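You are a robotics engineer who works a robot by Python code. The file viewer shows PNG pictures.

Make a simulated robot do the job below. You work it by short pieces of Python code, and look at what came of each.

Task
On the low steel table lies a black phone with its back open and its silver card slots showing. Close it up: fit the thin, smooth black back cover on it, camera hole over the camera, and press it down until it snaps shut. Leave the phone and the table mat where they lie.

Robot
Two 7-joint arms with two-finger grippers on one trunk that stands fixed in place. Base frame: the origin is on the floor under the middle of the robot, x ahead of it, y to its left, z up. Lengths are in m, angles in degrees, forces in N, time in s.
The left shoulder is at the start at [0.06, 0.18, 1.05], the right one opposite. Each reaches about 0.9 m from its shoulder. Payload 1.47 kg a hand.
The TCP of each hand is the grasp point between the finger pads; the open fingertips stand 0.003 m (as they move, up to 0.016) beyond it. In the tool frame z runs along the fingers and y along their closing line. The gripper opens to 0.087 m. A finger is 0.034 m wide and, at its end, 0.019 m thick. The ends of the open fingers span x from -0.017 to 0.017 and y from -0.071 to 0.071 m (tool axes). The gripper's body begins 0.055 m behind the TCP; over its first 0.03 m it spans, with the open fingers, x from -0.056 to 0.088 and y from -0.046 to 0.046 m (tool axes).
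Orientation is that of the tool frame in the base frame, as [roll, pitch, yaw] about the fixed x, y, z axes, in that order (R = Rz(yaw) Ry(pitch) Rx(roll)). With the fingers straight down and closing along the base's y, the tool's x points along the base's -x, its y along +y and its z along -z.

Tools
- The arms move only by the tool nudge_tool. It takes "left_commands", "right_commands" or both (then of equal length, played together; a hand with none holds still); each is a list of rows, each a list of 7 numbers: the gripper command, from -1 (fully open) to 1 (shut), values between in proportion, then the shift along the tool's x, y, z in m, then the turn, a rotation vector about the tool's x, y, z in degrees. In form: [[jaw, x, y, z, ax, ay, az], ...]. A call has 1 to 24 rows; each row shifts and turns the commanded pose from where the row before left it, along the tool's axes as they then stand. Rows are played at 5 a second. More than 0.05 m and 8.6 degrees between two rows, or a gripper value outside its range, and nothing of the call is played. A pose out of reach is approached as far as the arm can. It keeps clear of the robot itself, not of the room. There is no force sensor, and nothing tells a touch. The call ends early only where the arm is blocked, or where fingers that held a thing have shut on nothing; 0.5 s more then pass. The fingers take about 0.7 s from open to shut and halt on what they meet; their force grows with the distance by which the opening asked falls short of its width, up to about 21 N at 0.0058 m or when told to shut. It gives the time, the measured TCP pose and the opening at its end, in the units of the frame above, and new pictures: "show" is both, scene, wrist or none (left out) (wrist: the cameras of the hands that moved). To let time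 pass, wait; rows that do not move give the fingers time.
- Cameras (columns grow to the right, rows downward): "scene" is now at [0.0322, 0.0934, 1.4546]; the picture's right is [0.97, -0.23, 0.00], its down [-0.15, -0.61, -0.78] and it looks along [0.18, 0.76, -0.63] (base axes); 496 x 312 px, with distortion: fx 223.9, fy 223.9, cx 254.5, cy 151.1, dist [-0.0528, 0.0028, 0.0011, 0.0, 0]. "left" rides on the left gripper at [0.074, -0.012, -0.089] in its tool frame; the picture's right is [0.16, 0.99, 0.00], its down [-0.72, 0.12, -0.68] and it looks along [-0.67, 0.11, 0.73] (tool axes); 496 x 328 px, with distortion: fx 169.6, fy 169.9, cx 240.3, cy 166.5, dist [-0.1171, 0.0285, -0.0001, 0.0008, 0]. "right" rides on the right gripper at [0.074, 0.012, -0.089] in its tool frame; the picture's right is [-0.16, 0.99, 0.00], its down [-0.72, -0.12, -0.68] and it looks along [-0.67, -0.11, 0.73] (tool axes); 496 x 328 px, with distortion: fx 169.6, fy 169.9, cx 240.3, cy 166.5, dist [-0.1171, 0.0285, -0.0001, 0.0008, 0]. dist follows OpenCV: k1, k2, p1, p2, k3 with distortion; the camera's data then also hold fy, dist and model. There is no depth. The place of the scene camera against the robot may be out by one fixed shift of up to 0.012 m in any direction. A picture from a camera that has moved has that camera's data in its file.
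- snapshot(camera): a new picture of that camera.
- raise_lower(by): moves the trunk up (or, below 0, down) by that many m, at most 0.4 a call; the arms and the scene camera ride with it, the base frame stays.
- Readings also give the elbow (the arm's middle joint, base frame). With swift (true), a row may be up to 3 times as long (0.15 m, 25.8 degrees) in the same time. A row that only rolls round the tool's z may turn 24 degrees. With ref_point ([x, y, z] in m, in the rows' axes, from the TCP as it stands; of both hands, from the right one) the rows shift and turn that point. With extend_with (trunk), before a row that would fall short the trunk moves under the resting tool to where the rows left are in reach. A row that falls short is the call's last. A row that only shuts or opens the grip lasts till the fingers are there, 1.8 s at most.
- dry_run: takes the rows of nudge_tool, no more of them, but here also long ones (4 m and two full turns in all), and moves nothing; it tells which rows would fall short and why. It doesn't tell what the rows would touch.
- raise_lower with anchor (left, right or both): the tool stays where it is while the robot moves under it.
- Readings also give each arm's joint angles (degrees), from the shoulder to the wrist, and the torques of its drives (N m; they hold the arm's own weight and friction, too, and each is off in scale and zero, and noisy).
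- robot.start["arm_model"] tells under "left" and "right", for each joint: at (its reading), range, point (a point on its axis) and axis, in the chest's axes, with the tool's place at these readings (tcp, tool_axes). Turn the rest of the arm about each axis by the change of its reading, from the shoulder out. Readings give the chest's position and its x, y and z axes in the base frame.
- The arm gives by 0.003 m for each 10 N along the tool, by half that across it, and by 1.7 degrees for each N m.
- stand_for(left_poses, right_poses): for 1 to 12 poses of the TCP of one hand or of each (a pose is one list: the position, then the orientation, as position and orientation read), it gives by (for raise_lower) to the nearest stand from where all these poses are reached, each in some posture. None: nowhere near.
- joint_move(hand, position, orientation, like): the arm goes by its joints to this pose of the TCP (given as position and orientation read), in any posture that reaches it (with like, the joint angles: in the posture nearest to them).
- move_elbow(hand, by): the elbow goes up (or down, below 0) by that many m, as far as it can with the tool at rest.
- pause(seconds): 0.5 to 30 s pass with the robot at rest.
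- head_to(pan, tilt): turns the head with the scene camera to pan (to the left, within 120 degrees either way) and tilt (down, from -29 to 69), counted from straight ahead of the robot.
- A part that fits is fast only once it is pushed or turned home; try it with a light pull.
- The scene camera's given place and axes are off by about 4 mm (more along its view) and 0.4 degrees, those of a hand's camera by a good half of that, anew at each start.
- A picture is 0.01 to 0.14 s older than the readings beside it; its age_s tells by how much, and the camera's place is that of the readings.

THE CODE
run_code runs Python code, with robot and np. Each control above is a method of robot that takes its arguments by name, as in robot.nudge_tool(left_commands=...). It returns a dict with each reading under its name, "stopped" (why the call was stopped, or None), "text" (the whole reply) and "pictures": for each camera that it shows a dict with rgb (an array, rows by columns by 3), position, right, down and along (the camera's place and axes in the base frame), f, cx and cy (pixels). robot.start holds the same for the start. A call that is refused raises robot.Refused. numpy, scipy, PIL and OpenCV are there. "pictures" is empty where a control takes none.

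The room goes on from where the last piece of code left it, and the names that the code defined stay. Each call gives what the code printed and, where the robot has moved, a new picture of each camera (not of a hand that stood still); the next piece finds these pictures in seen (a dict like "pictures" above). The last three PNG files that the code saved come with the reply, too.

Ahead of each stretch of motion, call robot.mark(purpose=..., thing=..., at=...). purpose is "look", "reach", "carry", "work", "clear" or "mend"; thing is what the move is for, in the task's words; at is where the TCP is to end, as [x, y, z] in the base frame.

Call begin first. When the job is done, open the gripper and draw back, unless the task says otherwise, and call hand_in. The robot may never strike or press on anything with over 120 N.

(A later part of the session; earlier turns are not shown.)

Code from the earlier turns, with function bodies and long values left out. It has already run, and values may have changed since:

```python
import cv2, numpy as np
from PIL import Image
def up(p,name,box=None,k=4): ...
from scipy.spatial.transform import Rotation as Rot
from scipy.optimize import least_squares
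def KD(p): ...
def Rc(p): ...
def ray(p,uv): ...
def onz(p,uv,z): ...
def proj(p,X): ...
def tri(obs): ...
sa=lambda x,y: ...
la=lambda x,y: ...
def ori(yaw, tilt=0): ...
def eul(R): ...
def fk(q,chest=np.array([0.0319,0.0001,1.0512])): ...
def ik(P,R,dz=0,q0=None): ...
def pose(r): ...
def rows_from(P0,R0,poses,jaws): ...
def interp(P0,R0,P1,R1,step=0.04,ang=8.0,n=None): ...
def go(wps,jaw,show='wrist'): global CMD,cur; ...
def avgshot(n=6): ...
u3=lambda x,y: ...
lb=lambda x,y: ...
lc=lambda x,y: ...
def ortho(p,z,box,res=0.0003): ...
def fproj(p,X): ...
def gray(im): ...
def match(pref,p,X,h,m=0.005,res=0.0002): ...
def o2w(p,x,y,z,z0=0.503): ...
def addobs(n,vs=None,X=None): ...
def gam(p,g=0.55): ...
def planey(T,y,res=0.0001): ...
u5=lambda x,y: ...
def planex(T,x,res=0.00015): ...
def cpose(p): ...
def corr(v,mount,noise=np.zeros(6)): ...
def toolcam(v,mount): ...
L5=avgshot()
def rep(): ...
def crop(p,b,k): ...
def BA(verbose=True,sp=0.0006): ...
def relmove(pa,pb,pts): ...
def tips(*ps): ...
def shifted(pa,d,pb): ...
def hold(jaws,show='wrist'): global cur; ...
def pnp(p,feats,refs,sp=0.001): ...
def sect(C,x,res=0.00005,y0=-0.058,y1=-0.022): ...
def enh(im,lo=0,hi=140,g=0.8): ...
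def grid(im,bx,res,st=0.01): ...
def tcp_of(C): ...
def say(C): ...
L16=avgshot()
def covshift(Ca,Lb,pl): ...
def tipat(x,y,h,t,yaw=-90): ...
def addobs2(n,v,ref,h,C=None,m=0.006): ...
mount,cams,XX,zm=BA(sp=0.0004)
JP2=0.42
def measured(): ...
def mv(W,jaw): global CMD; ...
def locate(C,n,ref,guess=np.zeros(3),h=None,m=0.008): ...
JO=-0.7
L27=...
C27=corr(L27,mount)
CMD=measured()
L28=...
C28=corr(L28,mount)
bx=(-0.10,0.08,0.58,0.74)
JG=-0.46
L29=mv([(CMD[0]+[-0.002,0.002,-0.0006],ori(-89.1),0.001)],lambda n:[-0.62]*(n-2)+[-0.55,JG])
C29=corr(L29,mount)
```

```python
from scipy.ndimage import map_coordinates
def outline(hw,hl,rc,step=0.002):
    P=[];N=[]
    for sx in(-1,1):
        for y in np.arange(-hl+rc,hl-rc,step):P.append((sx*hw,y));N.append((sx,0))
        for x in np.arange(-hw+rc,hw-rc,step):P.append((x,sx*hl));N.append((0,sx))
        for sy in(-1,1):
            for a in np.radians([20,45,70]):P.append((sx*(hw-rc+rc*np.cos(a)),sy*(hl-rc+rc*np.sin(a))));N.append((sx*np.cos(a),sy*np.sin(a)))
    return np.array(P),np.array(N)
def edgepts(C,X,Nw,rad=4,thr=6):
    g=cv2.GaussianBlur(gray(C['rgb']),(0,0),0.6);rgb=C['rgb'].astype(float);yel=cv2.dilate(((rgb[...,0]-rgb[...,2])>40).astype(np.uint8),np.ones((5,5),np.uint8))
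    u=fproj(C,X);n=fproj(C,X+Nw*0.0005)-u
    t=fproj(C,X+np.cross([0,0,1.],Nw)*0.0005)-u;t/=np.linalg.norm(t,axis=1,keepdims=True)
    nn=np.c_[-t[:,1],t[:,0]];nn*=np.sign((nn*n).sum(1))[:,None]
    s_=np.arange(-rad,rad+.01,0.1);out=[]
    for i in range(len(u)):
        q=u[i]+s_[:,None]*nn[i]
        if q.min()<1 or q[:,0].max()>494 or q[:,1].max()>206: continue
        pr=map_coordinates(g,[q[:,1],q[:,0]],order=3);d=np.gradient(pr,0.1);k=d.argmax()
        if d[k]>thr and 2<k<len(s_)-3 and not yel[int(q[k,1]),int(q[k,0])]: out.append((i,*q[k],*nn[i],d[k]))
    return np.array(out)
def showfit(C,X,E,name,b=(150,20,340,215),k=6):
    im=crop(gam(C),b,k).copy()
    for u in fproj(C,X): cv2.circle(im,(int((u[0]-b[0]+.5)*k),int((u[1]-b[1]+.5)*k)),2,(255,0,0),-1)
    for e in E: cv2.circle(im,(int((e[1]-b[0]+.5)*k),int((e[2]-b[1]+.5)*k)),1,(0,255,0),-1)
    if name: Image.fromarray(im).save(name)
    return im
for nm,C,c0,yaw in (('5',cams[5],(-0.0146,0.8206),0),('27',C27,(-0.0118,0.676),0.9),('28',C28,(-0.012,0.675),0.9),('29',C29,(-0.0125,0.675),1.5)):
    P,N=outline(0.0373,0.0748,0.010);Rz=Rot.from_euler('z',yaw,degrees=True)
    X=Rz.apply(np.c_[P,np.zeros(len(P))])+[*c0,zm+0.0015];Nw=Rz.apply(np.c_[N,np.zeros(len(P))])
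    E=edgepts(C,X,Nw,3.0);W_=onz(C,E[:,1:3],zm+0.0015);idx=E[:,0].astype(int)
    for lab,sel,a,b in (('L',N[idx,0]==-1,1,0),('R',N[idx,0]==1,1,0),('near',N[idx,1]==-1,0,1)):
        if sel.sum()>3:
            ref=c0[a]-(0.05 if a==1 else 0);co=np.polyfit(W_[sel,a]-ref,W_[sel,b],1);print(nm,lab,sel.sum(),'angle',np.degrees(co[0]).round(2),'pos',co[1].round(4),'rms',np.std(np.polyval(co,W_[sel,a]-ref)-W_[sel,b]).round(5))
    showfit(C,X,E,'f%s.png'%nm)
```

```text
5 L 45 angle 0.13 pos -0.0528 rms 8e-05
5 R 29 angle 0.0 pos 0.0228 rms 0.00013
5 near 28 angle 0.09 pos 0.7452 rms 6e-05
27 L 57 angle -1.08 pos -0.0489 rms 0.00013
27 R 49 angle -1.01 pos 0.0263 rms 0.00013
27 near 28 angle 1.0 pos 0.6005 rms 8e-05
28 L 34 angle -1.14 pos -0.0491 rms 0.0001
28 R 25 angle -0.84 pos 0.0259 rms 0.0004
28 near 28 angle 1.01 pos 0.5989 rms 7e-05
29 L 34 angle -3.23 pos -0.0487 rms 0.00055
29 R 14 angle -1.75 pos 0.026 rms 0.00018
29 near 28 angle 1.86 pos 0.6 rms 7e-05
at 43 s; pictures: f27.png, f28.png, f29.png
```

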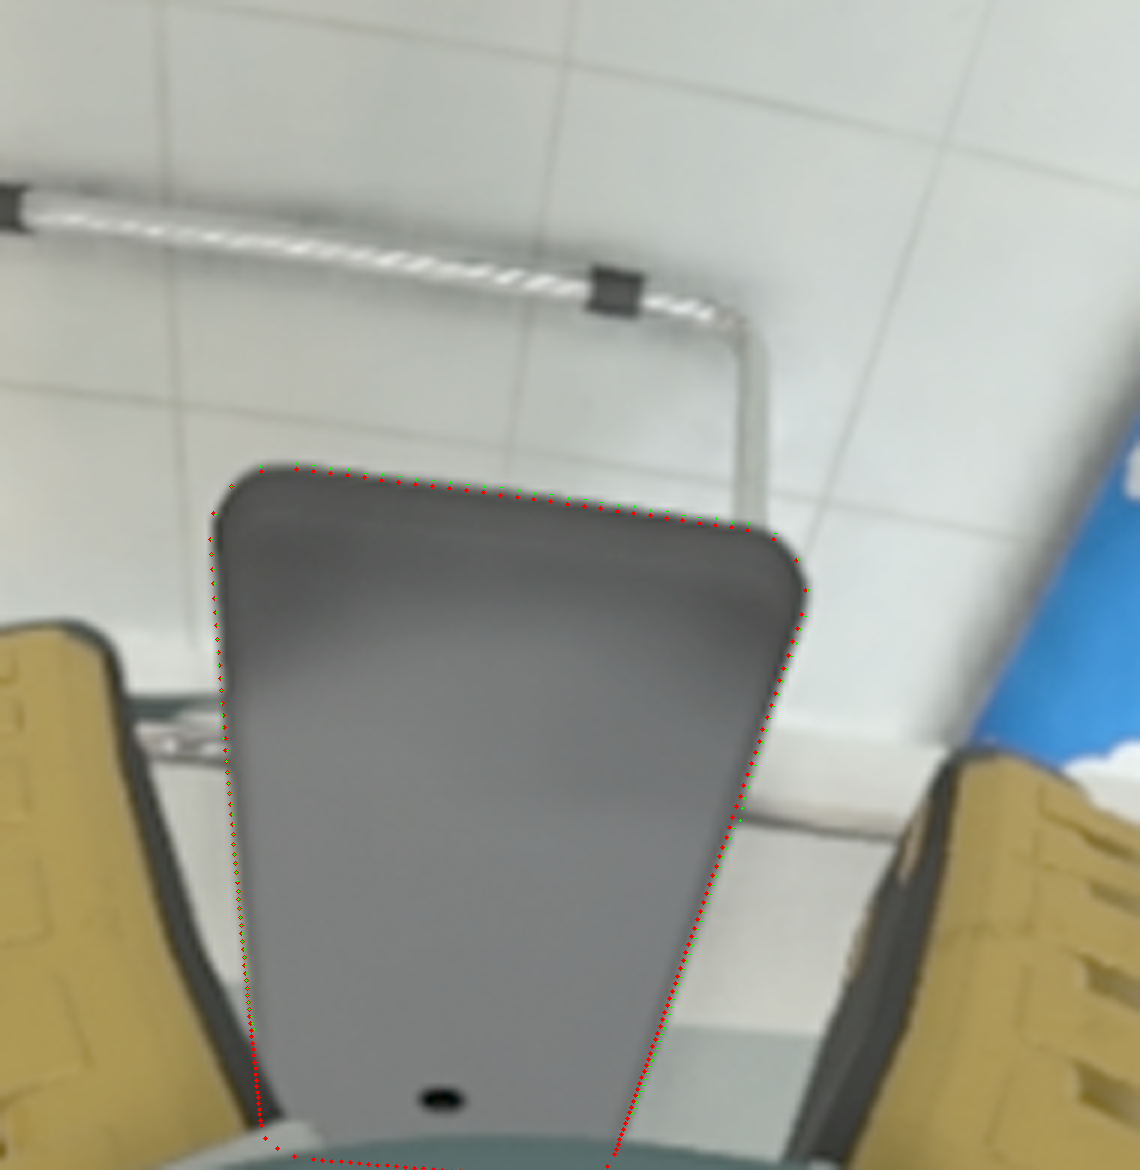

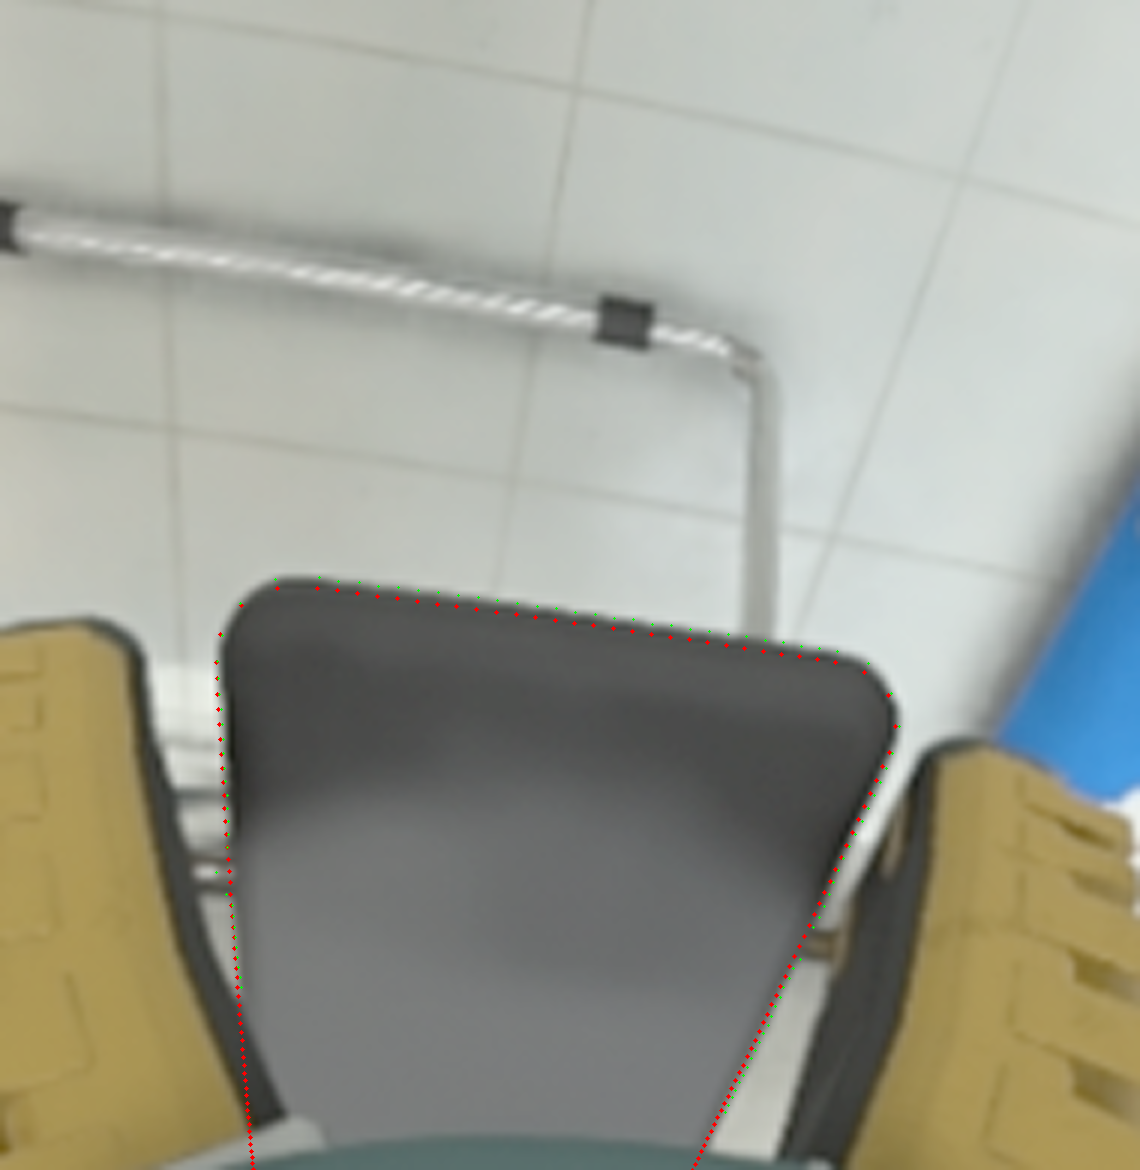

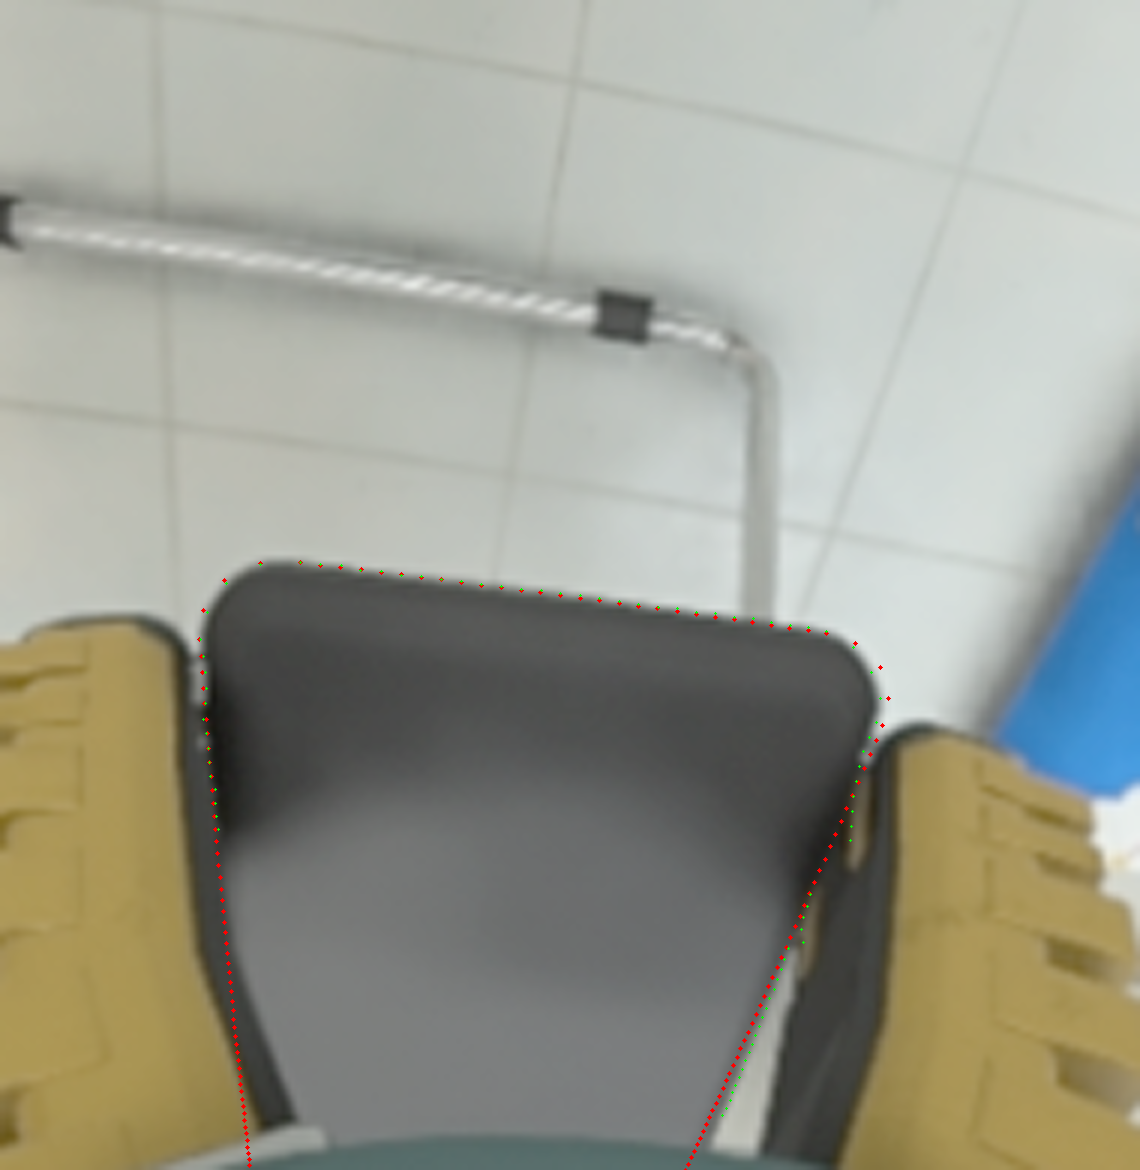

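```python
robot.mark(purpose="carry",thing="back cover",at=[0.143,0.716,0.513])
L30=mv([(CMD[0]+[0,0,0.0045],ori(-89.1),0.0016)],JG)
C30=corr(L30,mount)
def lines(C,c0,yaw,z,name=None,rad=3.0):
    P,N=outline(0.0375,0.0748,0.010);Rz=Rot.from_euler('z',yaw,degrees=True)
    X=Rz.apply(np.c_[P,np.zeros(len(P))])+[*c0,z];Nw=Rz.apply(np.c_[N,np.zeros(len(P))])
    E=edgepts(C,X,Nw,rad,20);W_=onz(C,E[:,1:3],z);idx=E[:,0].astype(int)
    for lab,sel,a,b in (('L',N[idx,0]==-1,1,0),('R',N[idx,0]==1,1,0),('near',N[idx,1]==-1,0,1)):
        if sel.sum()>3:
            ref=c0[a]-(0.05 if a==1 else 0);co=np.polyfit(W_[sel,a]-ref,W_[sel,b],1);print(lab,sel.sum(),'angle',np.degrees(co[0]).round(2),'pos',co[1].round(4),'rms',np.std(np.polyval(co,W_[sel,a]-ref)-W_[sel,b]).round(5))
    return showfit(C,X,E,name)
lines(C29,(-0.0125,0.675),1.8,zm+0.0015);lines(C30,(-0.0125,0.675),1.8,zm+0.0015)
Image.fromarray(np.vstack([crop(gam(p),(130,100,350,215),6) for p in (L29,L30)])).save('a.png')
```

```text
3 rows None 44.5 [-0.01, 0.6277, 0.5115] [180.0, -0.4, -89.2] 0.0657 [96.4, 59.7, -1.8, 91.6, 23.5, 10.0, -28.7] [-0.08, -20.87, -0.8, -3.28, -0.1, 0.27, 0.2] [0.0301, 0.0002, 1.0025]
cam [-0.0101  0.6266  0.5114] [-179.91   -0.38  -89.25] fk [-0.0101  0.6267  0.5118] cmd [-0.0133  0.6275  0.5107]
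meas [-0.0101  0.6269  0.5116] tip [-0.0099  0.6125 -0.0031]
L 23 angle -3.47 pos -0.0485 rms 0.00048
R 4 angle -2.96 pos 0.0256 rms 6e-05
near 28 angle 1.88 pos 0.6 rms 7e-05
L 19 angle -4.85 pos -0.0487 rms 0.00012
R 9 angle -0.06 pos 0.0281 rms 5e-05
near 28 angle 1.88 pos 0.6016 rms 9e-05
at 45 s; pictures: scene, left, a.png
```

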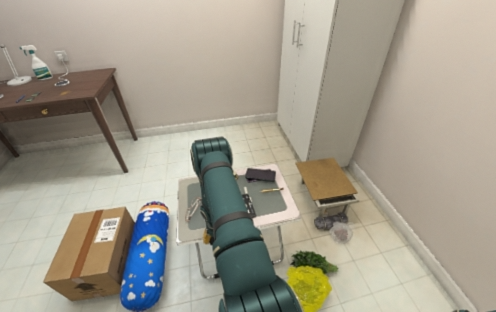

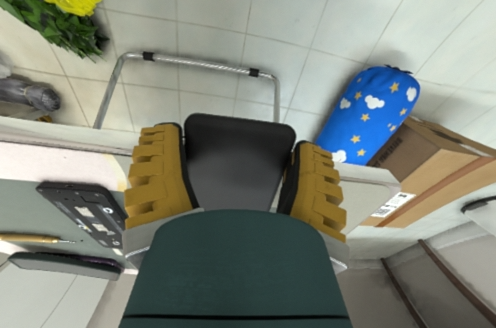

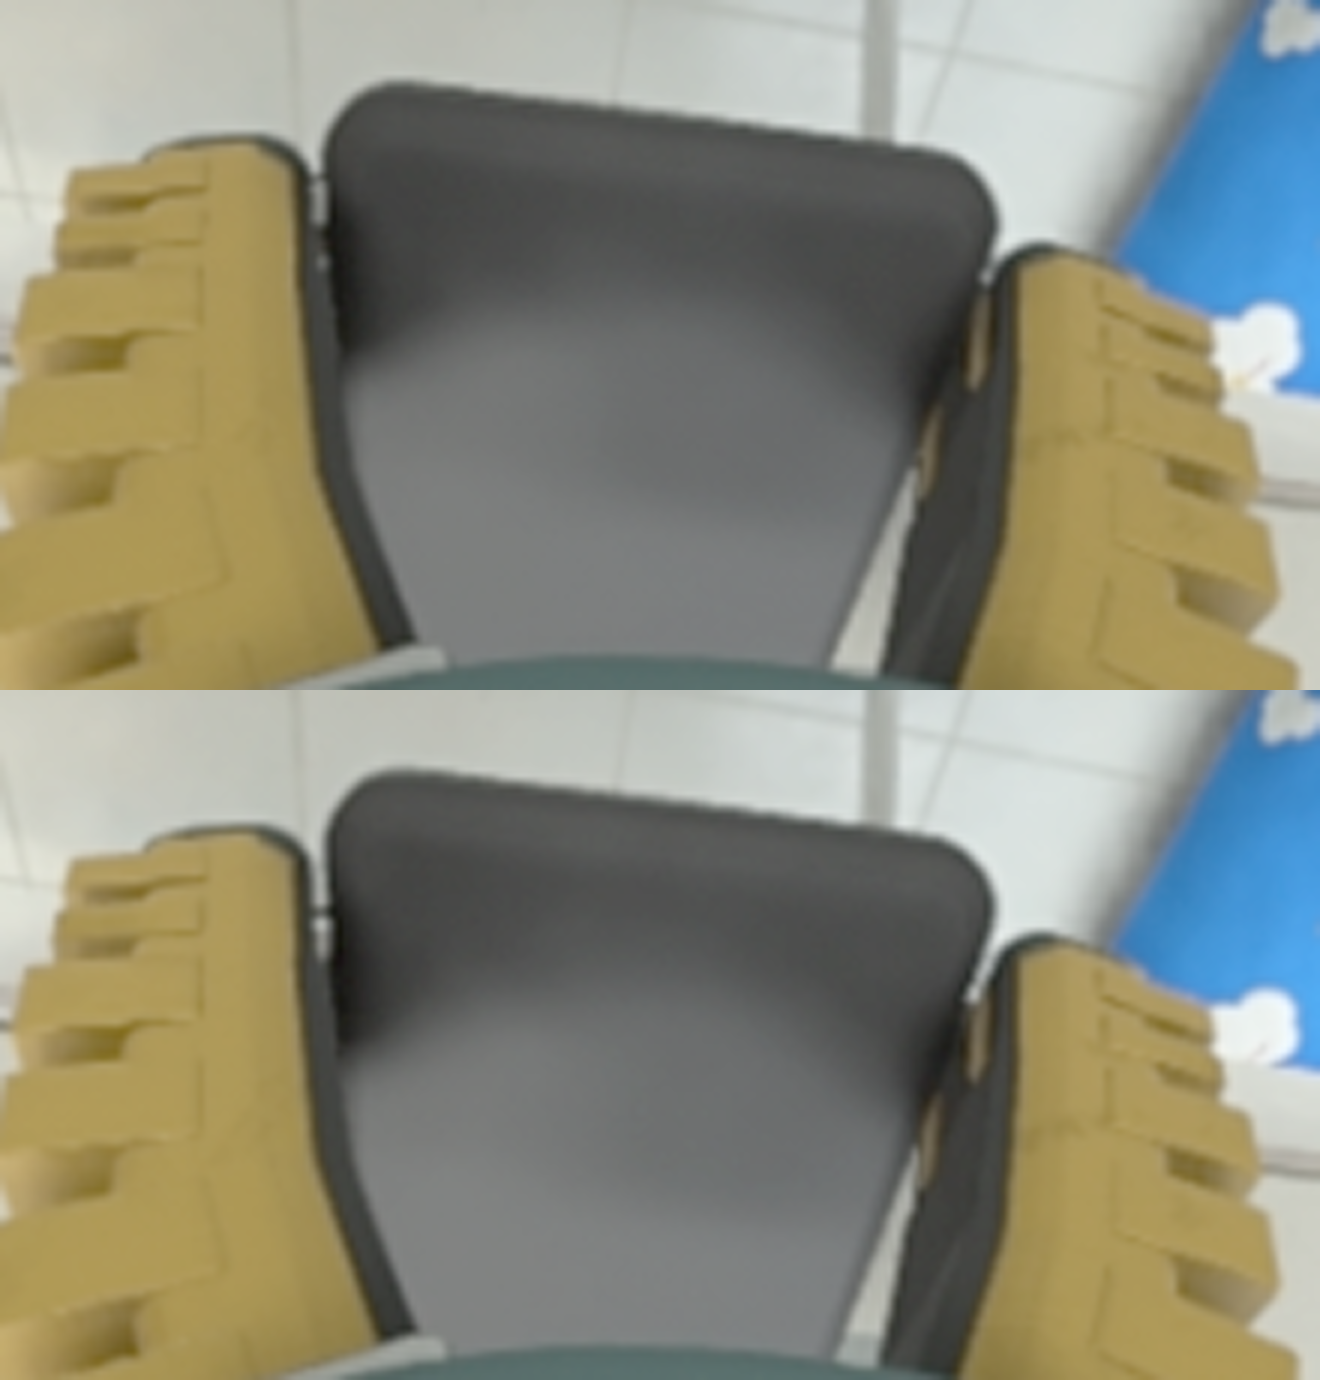

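```python
HW,HL,RCN=0.0376,0.0748,0.0100
def handcam(L):
    # camera in a level frame at the TCP: x right(+base x), y away from robot, z up (for yaw -90, tilt 0)
    T=toolcam(L,mount);M=ori(-90).as_matrix()
    for k in('position','right','down','along'):T[k]=M@T[k]
    return T
def fitcover(C,x0,name=None,hole=None):
    P,N=outline(HW,HL,RCN,0.001)
    P3=np.c_[P,np.where(N[:,1]<-0.5,-0.0005,0)];N3=np.c_[N,np.zeros(len(N))];piv=np.array([0,-0.05,0])
    x=np.array(x0,float)
    def T(x):
        R=Rot.from_euler('xyz',x[3:],degrees=True);return R.apply(P3-piv)+x[:3],R.apply(N3)
    for rad in (6,4,2.5,2):
        X,Nw=T(x);E=edgepts(C,X,Nw,rad,16);idx=E[:,0].astype(int)
        f=lambda x:((fproj(C,T(x)[0][idx])-E[:,1:3])*E[:,3:5]).sum(1)
        o=least_squares(f,x,x_scale=[.001]*3+[1]*3,loss='soft_l1',f_scale=0.2);x=o.x
    sd=np.sqrt(np.diag(np.linalg.pinv(o.jac.T@o.jac)))*0.3
    print('pivot mm',(x[:3]*1000).round(1),'rpy',x[3:].round(2),'n',len(E),'rms',np.std(o.fun).round(2),'sd',(sd[:3]*1000).round(2),sd[3:].round(2))
    if name: showfit(C,T(x)[0],E,name)
    return x
for L,x0 in ((L5,[0,-0.034,-0.015,0,0,0]),(L16,[0,-0.04,-0.013,0,0,0]),(L27,[0.004,0,-0.03,0,0,1]),(L28,[-0.002,0,-0.007,0,0,0]),(L29,[0,-0.002,-0.007,2,0,1]),(L30,[0,-0.002,-0.007,3,0,1])):
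    xh=fitcover(handcam(L),x0,'a.png')
```

```text
pivot mm [ -0.8 -34.1 -14.7] rpy [ 0.18 -1.32 -0.08] n 148 rms 0.1 sd [0.18 0.07 0.2 ] [0.1  0.81 0.04]
pivot mm [ -0.5 -41.5 -11.9] rpy [-0.09 -2.   -0.05] n 102 rms 0.22 sd [0.46 0.19 0.52] [0.37 2.1  0.19]
pivot mm [  4.4  -1.9 -30.7] rpy [0.03 0.04 1.06] n 264 rms 0.12 sd [0.08 0.07 0.1 ] [0.14 0.31 0.04]
pivot mm [-2.1  0.3 -6.4] rpy [0.75 0.14 0.17] n 173 rms 0.16 sd [0.08 0.08 0.1 ] [0.22 0.28 0.1 ]
pivot mm [ 0.  0. -8.] rpy [4.61 0.25 1.15] n 112 rms 0.11 sd [0.15 0.1  0.3 ] [0.78 0.84 0.44]
pivot mm [ 0.   0.2 -8.4] rpy [6.78 0.3  1.24] n 122 rms 0.12 sd [0.16 0.09 0.27] [0.72 0.87 0.44]
at 45 s; pictures: a.png
```

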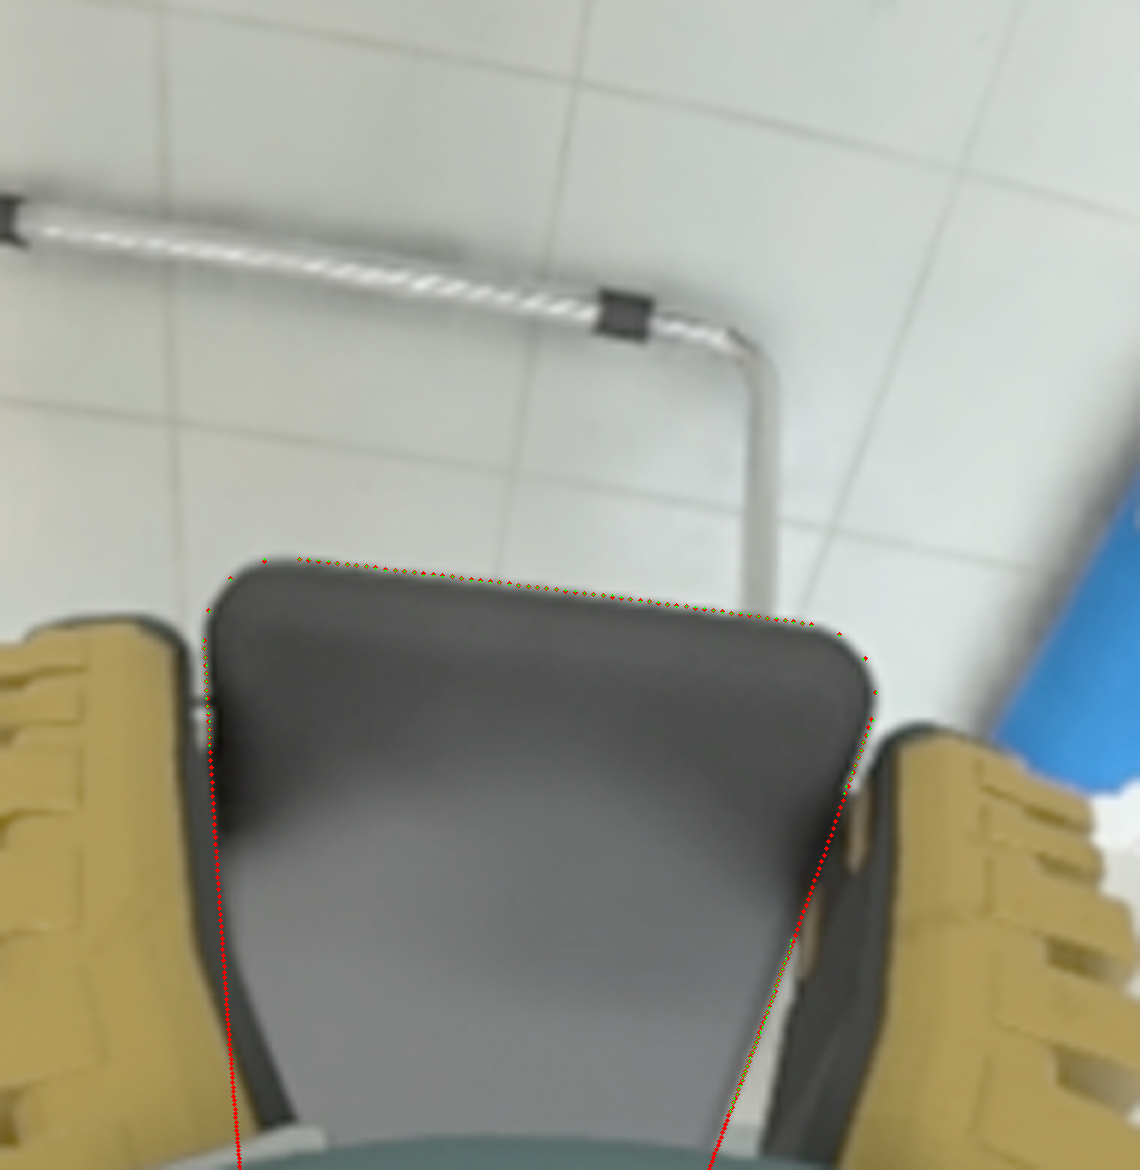

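```python
q=robot.snapshot(camera='left')['pictures']['left']
xh=fitcover(handcam(q),xh)
def pframe(C,c,yaw,z,hw=0.048,hl=0.088,res=0.0002):
    gx,gy=np.meshgrid(np.arange(-hw,hw,res),np.arange(hl,-hl,-res))
    X=Rot.from_euler('z',yaw,degrees=True).apply(np.c_[gx.ravel(),gy.ravel(),np.zeros(gx.size)])+[*c,z]
    uv=fproj(C,X).astype(np.float32).reshape(*gx.shape,2)
    im=cv2.remap(gam(C,0.5)['rgb'],uv[...,0],uv[...,1],cv2.INTER_CUBIC)
    for p_ in outline(0.0374,HL,RCN,0.003)[0]: cv2.circle(im,(int((p_[0]+hw)/res),int((hl-p_[1])/res)),1,(255,0,0),-1)
    return im
Image.fromarray(np.hstack([pframe(cams[v],(0.1365,0.7712),3.43,zm+0.0055) for v in (1,2,4)])).save('a.png')
g=np.array([0.002,-0.0065,0])
for n,ref in (('sim1',2),('sim2',2),('ringL',2),('s3',2),('s4',2)): locate(C27,n,ref,g,m=0.004)
Image.fromarray(np.hstack([pframe(cams[v],(-0.0148,0.8204),0,zm+z) for v,z in ((1,0.001),(3,0.001),(3,0.004))])).save('b.png')
```

```text
pivot mm [ 0.   0.2 -8.4] rpy [6.73 0.31 1.26] n 122 rms 0.12 sd [0.16 0.09 0.26] [0.71 0.85 0.43]
sim1 [0.1401 0.7659 0.5087] moved mm [ 1.6 -4.8  0. ] 0.97
sim2 [0.144  0.7318 0.508 ] moved mm [ 2.6 -3.7  0. ] 0.99
ringL [0.1146 0.7232 0.5073] moved mm [ 2.7 -4.4  0. ] 0.94
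s3 [0.1147 0.6953 0.5081] moved mm [ 2.2 -6.1  0. ] 0.94
s4 [0.1709 0.6996 0.5083] moved mm [ 1.8 -5.1  0. ] 0.84
at 45 s; pictures: a.png, b.png
```

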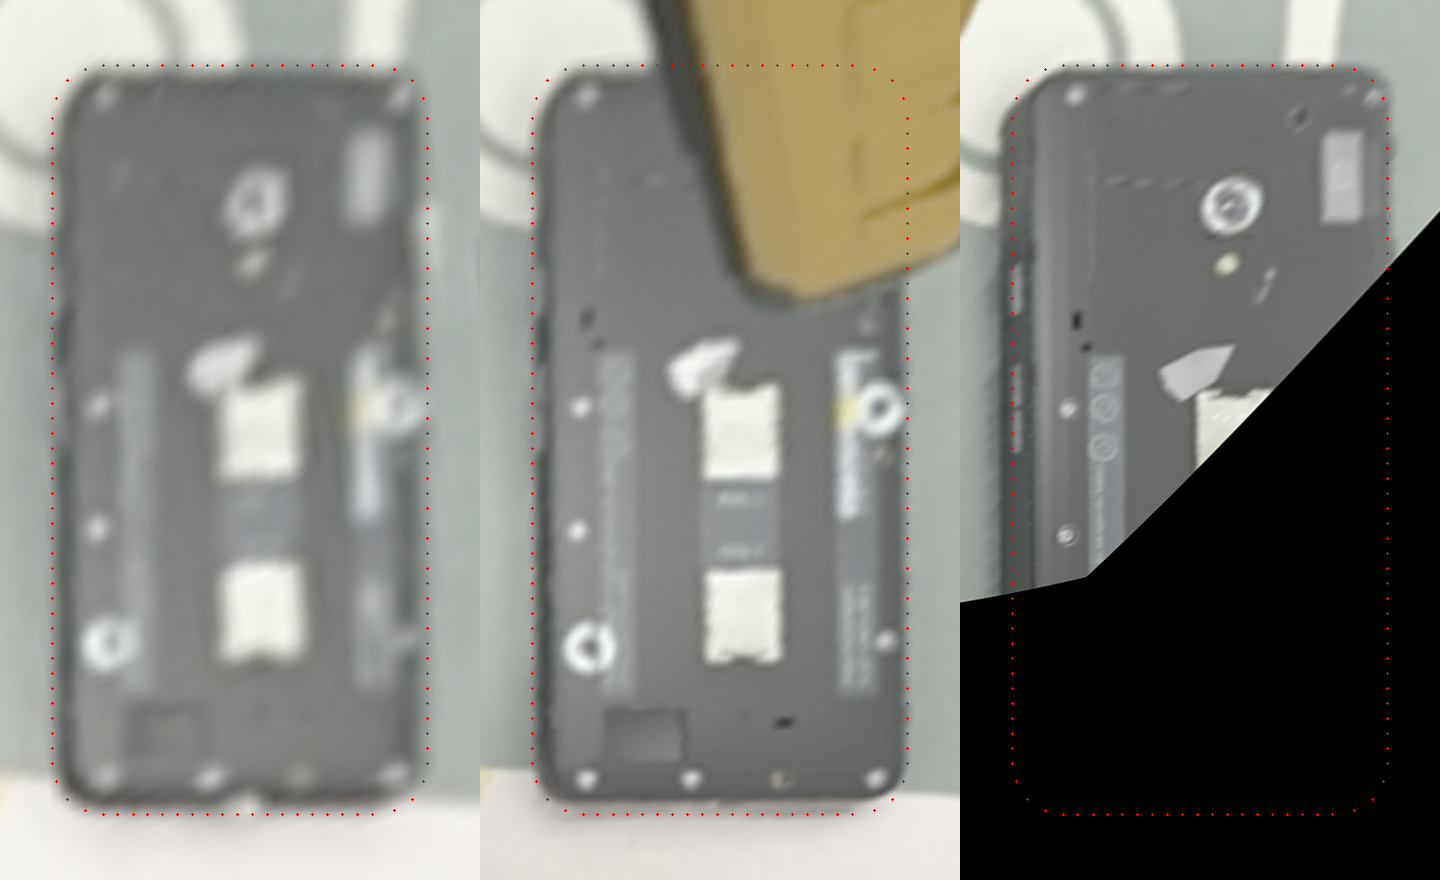

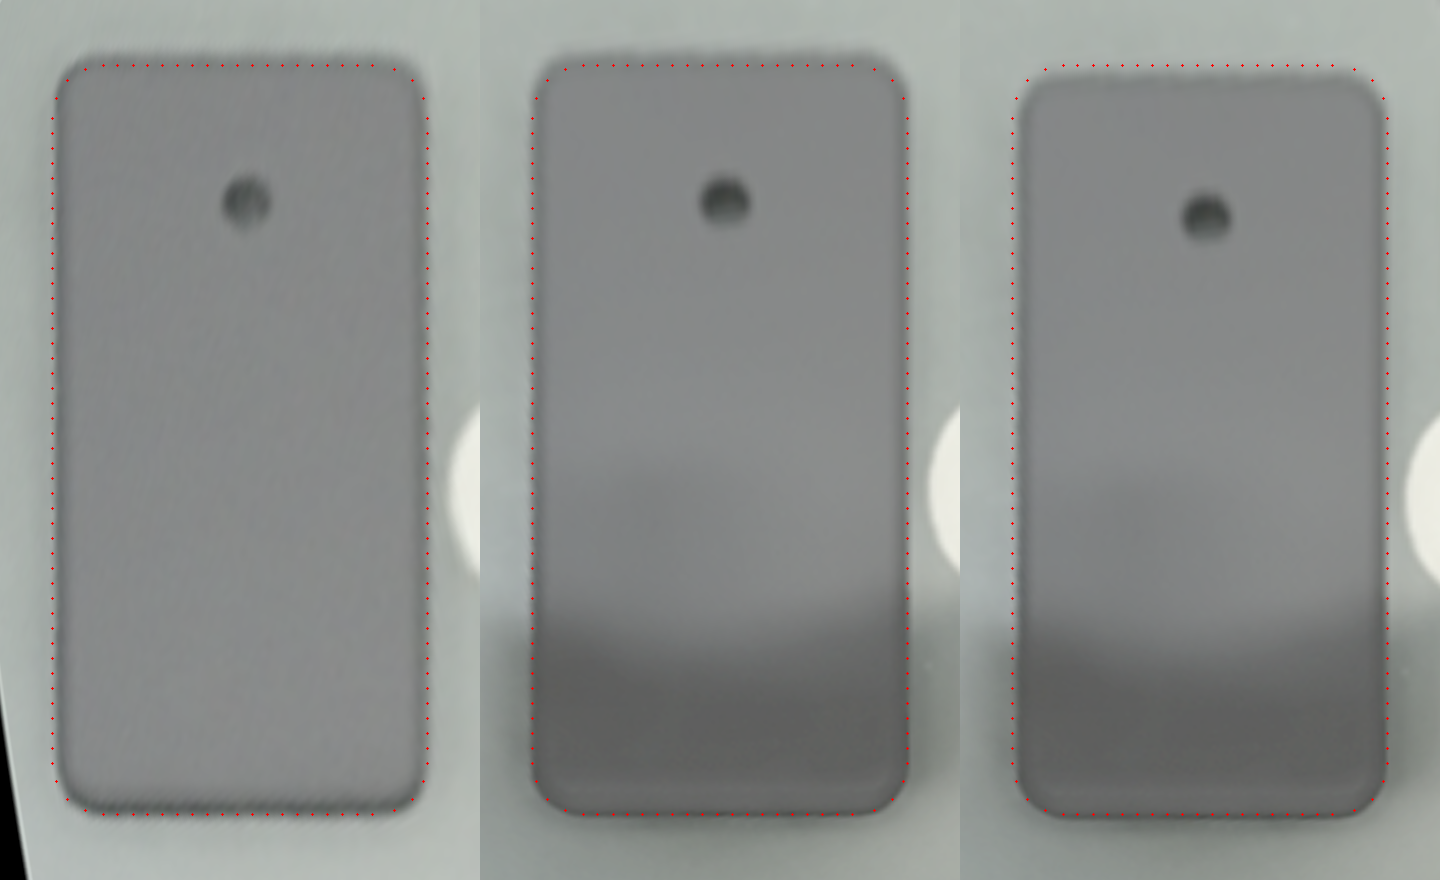

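```python
PIV=np.array([0,-0.05,0])
def handfor(xh,c,yaw,h,pitch=0,roll=0):
    """hand pose that puts the cover (centre c, yaw) with its bottom h above the mat"""
    Rcv=Rot.from_euler('xyz',[pitch,roll,yaw],degrees=True)
    pw=np.r_[c,zm+h+0.0015]+Rot.from_euler('z',yaw,degrees=True).apply(PIV)
    Rl=Rcv*Rot.from_euler('xyz',xh[3:],degrees=True).inv()
    return pw-Rl.apply(xh[:3]),Rl*ori(-90)
CMD=[np.array([-0.0108,0.6271,0.512]),Rot.from_euler('xyz',[180,-0.15,-89.15],degrees=True)]
PC=np.array([0.138,0.7652]);PY=4.25
xh2=xh.copy();xh2[4]=0
Pt,Rt=handfor(xh2,PC,PY,0.022,pitch=3)
print(Pt,eul(Rt))
R0=CMD[1];mid=lambda a:R0*Rot.from_rotvec((R0.inv()*Rt).as_rotvec()*a)
L31=mv([([-0.0105,0.629,0.520],R0,0.005),([-0.003,0.647,0.529],mid(0.1),0.011),([0.035,0.683,0.533],mid(0.4),0.018),([0.118,0.711,0.533],mid(0.88),0.022),(Pt,Rt,0.013)],JG)
C31=corr(L31,mount)
xh=fitcover(handcam(L31),xh,'b.png')
up(gam(L31),'a.png',(100,40,380,220),5)
```

```text
[0.1416 0.7157 0.5311] [np.float64(-179.9179335510834), np.float64(-3.729553396490158), np.float64(-87.0114449364036)]
13 rows None 47.6 [0.1412, 0.7144, 0.5307] [179.7, -3.9, -87.0] 0.0646 [72.9, 65.1, -17.5, 69.1, 23.7, 32.6, -3.6] [-1.86, -23.56, -1.38, -4.83, -0.09, 0.15, 0.14] [0.03, 0.0001, 1.0025]
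cam [0.1409 0.714  0.5294] [179.74  -3.71 -87.04] fk [0.1412 0.7145 0.5307] cmd [0.1416 0.7157 0.5311]
meas [0.1411 0.7144 0.5304] tip [0.1418 0.6991 0.0166]
pivot mm [ 70.4 -37.3  60.8] rpy [121.05 -59.11 205.45] n 2 rms 0.0 sd [0.08 0.12 0.05] [0. 0. 0.]
at 48 s; pictures: scene, left, b.png, a.png
```

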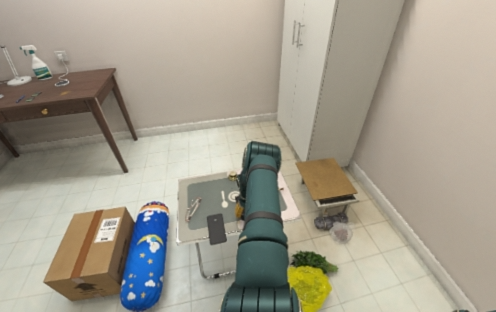

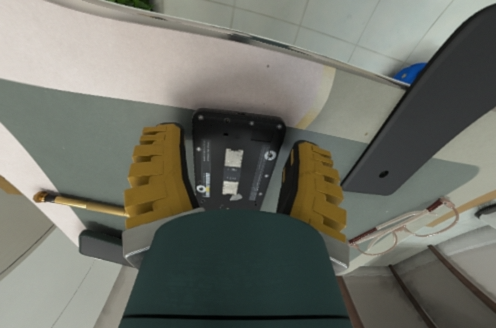

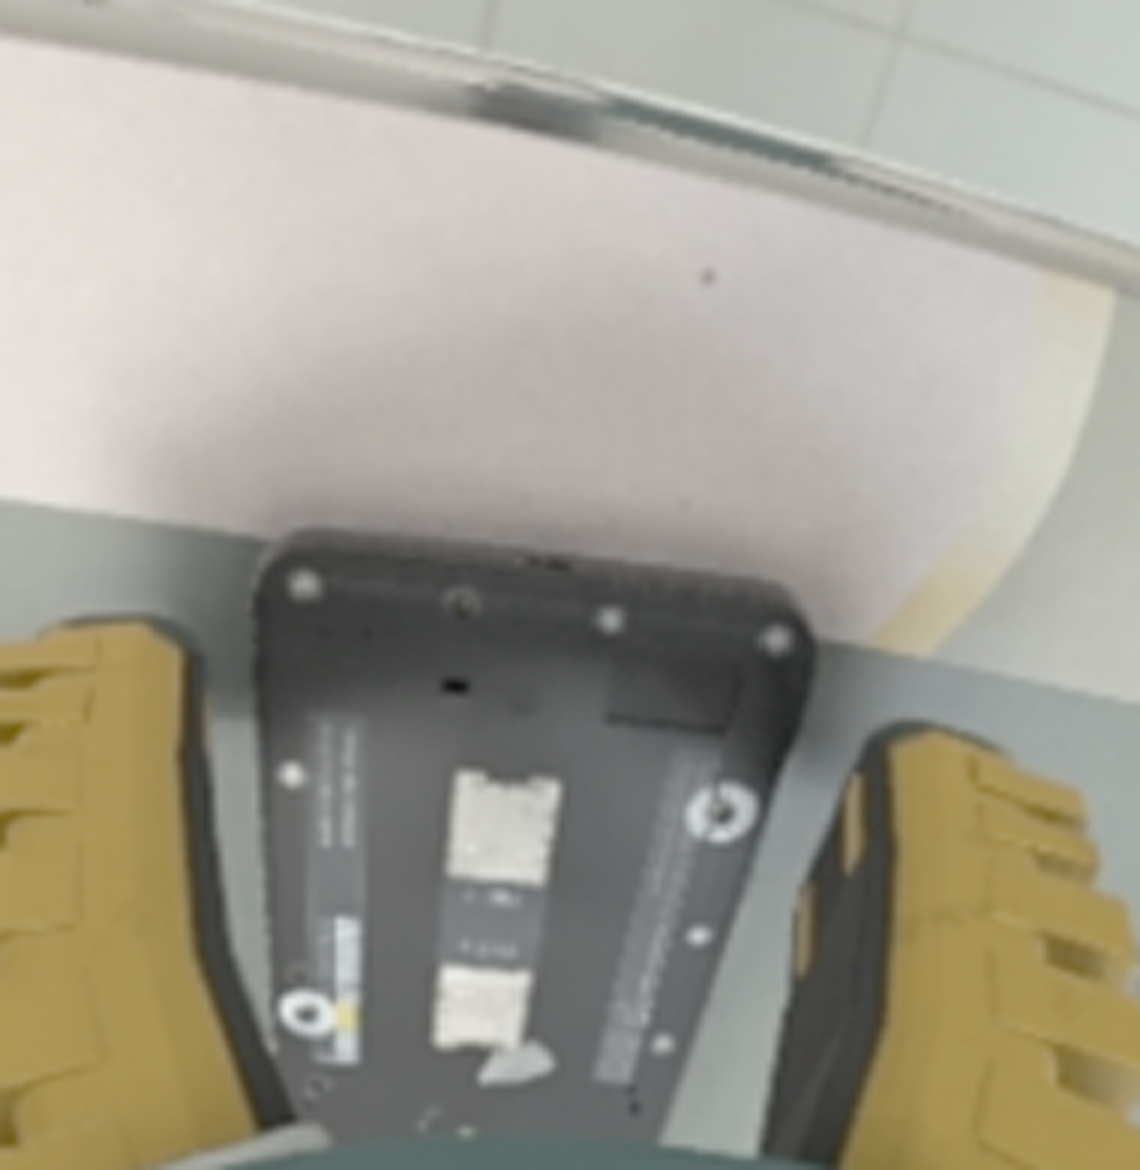

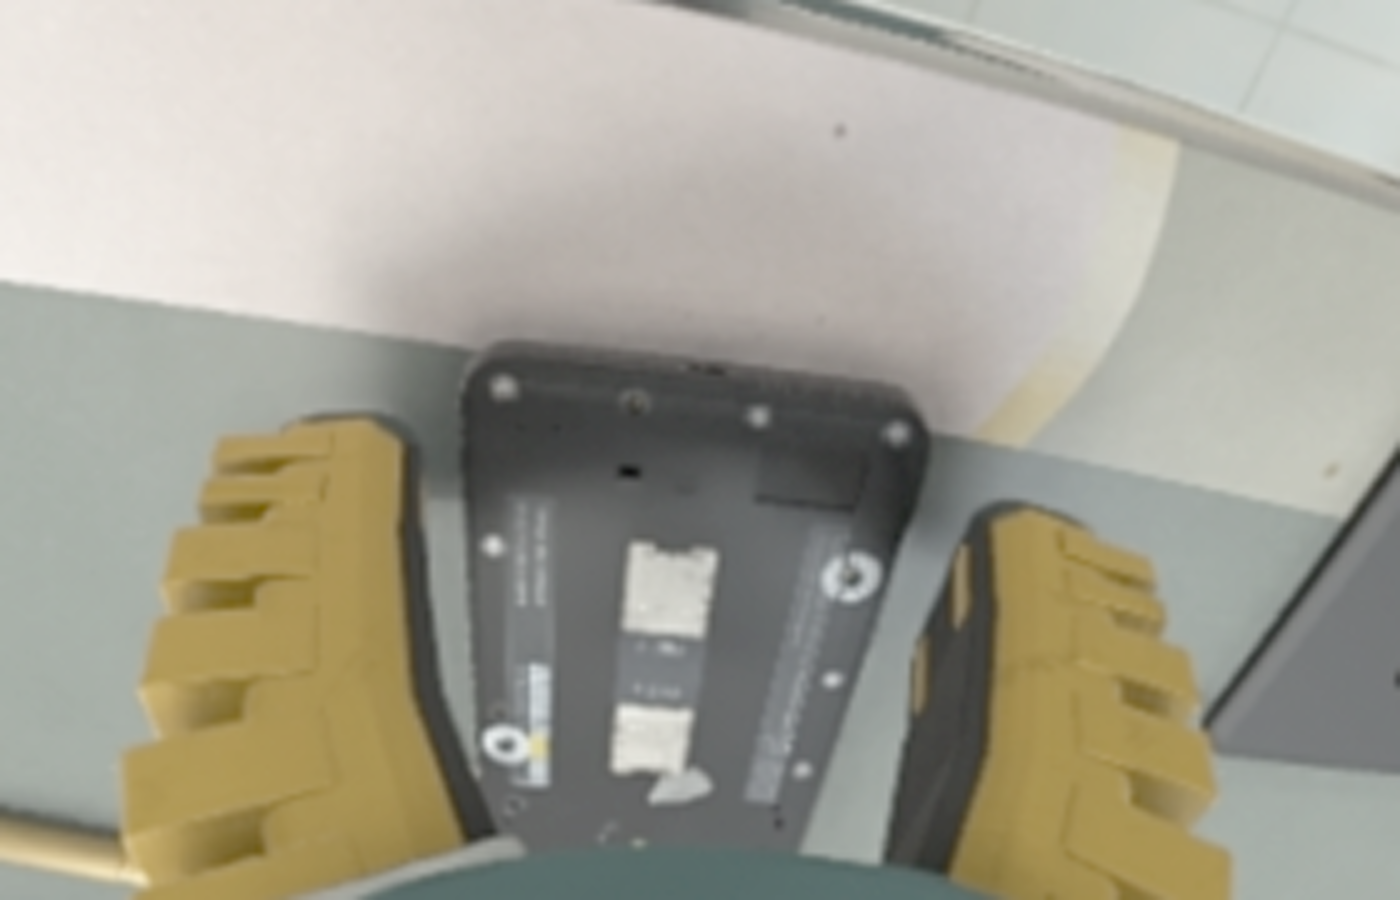

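```python
S31=robot.snapshot(camera='scene')['pictures']['scene']
bx=(-0.08,0.22,0.56,0.80)
Image.fromarray(grid(ortho(gam(C31),zm+0.001,bx,0.00025),bx,0.00025)).save('a.png')
T=toolcam(L31,mount)
f6=lambda x,y:(150+(x+.5)/6-.5,20+(y+.5)/6-.5)
def symx(a,b):
    f=lambda p:np.r_[fproj(T,[p[0],p[1],p[2]])[0]-a,fproj(T,[-p[0],p[1],p[2]])[0]-b]
    o=least_squares(f,[0.01,0.035,0],x_scale=0.001);print((o.x*1000).round(1),o.fun.round(2))
symx(f6(857,776),f6(808,884));symx(f6(851,872),f6(803,977))
v5=lambda x,y:(120+(x+.5)/5-.5,60+(y+.5)/5-.5)
symx(v5(704,424),v5(678,512));symx(v5(744,520),v5(712,613))
Image.fromarray(enh(np.hstack([crop(L,(272,130,318,205),10) for L in (L31,L29,L30)]),0,170)).save('b.png')
up(S31,'c.png',(170,165,310,260),9)
```

```text
[ 8.8 37.4  7.8] [-0.02 -0.01  0.02  0.01]
[ 8.2 33.  -9.1] [ 0.23  0.11 -0.25 -0.12]
[ 8.2 14.4  8.8] [-0.04 -0.01  0.04  0.01]
[  8.4  17.7 -10.8] [ 0.17  0.06 -0.19 -0.07]
at 48 s; pictures: a.png, b.png, c.png
```

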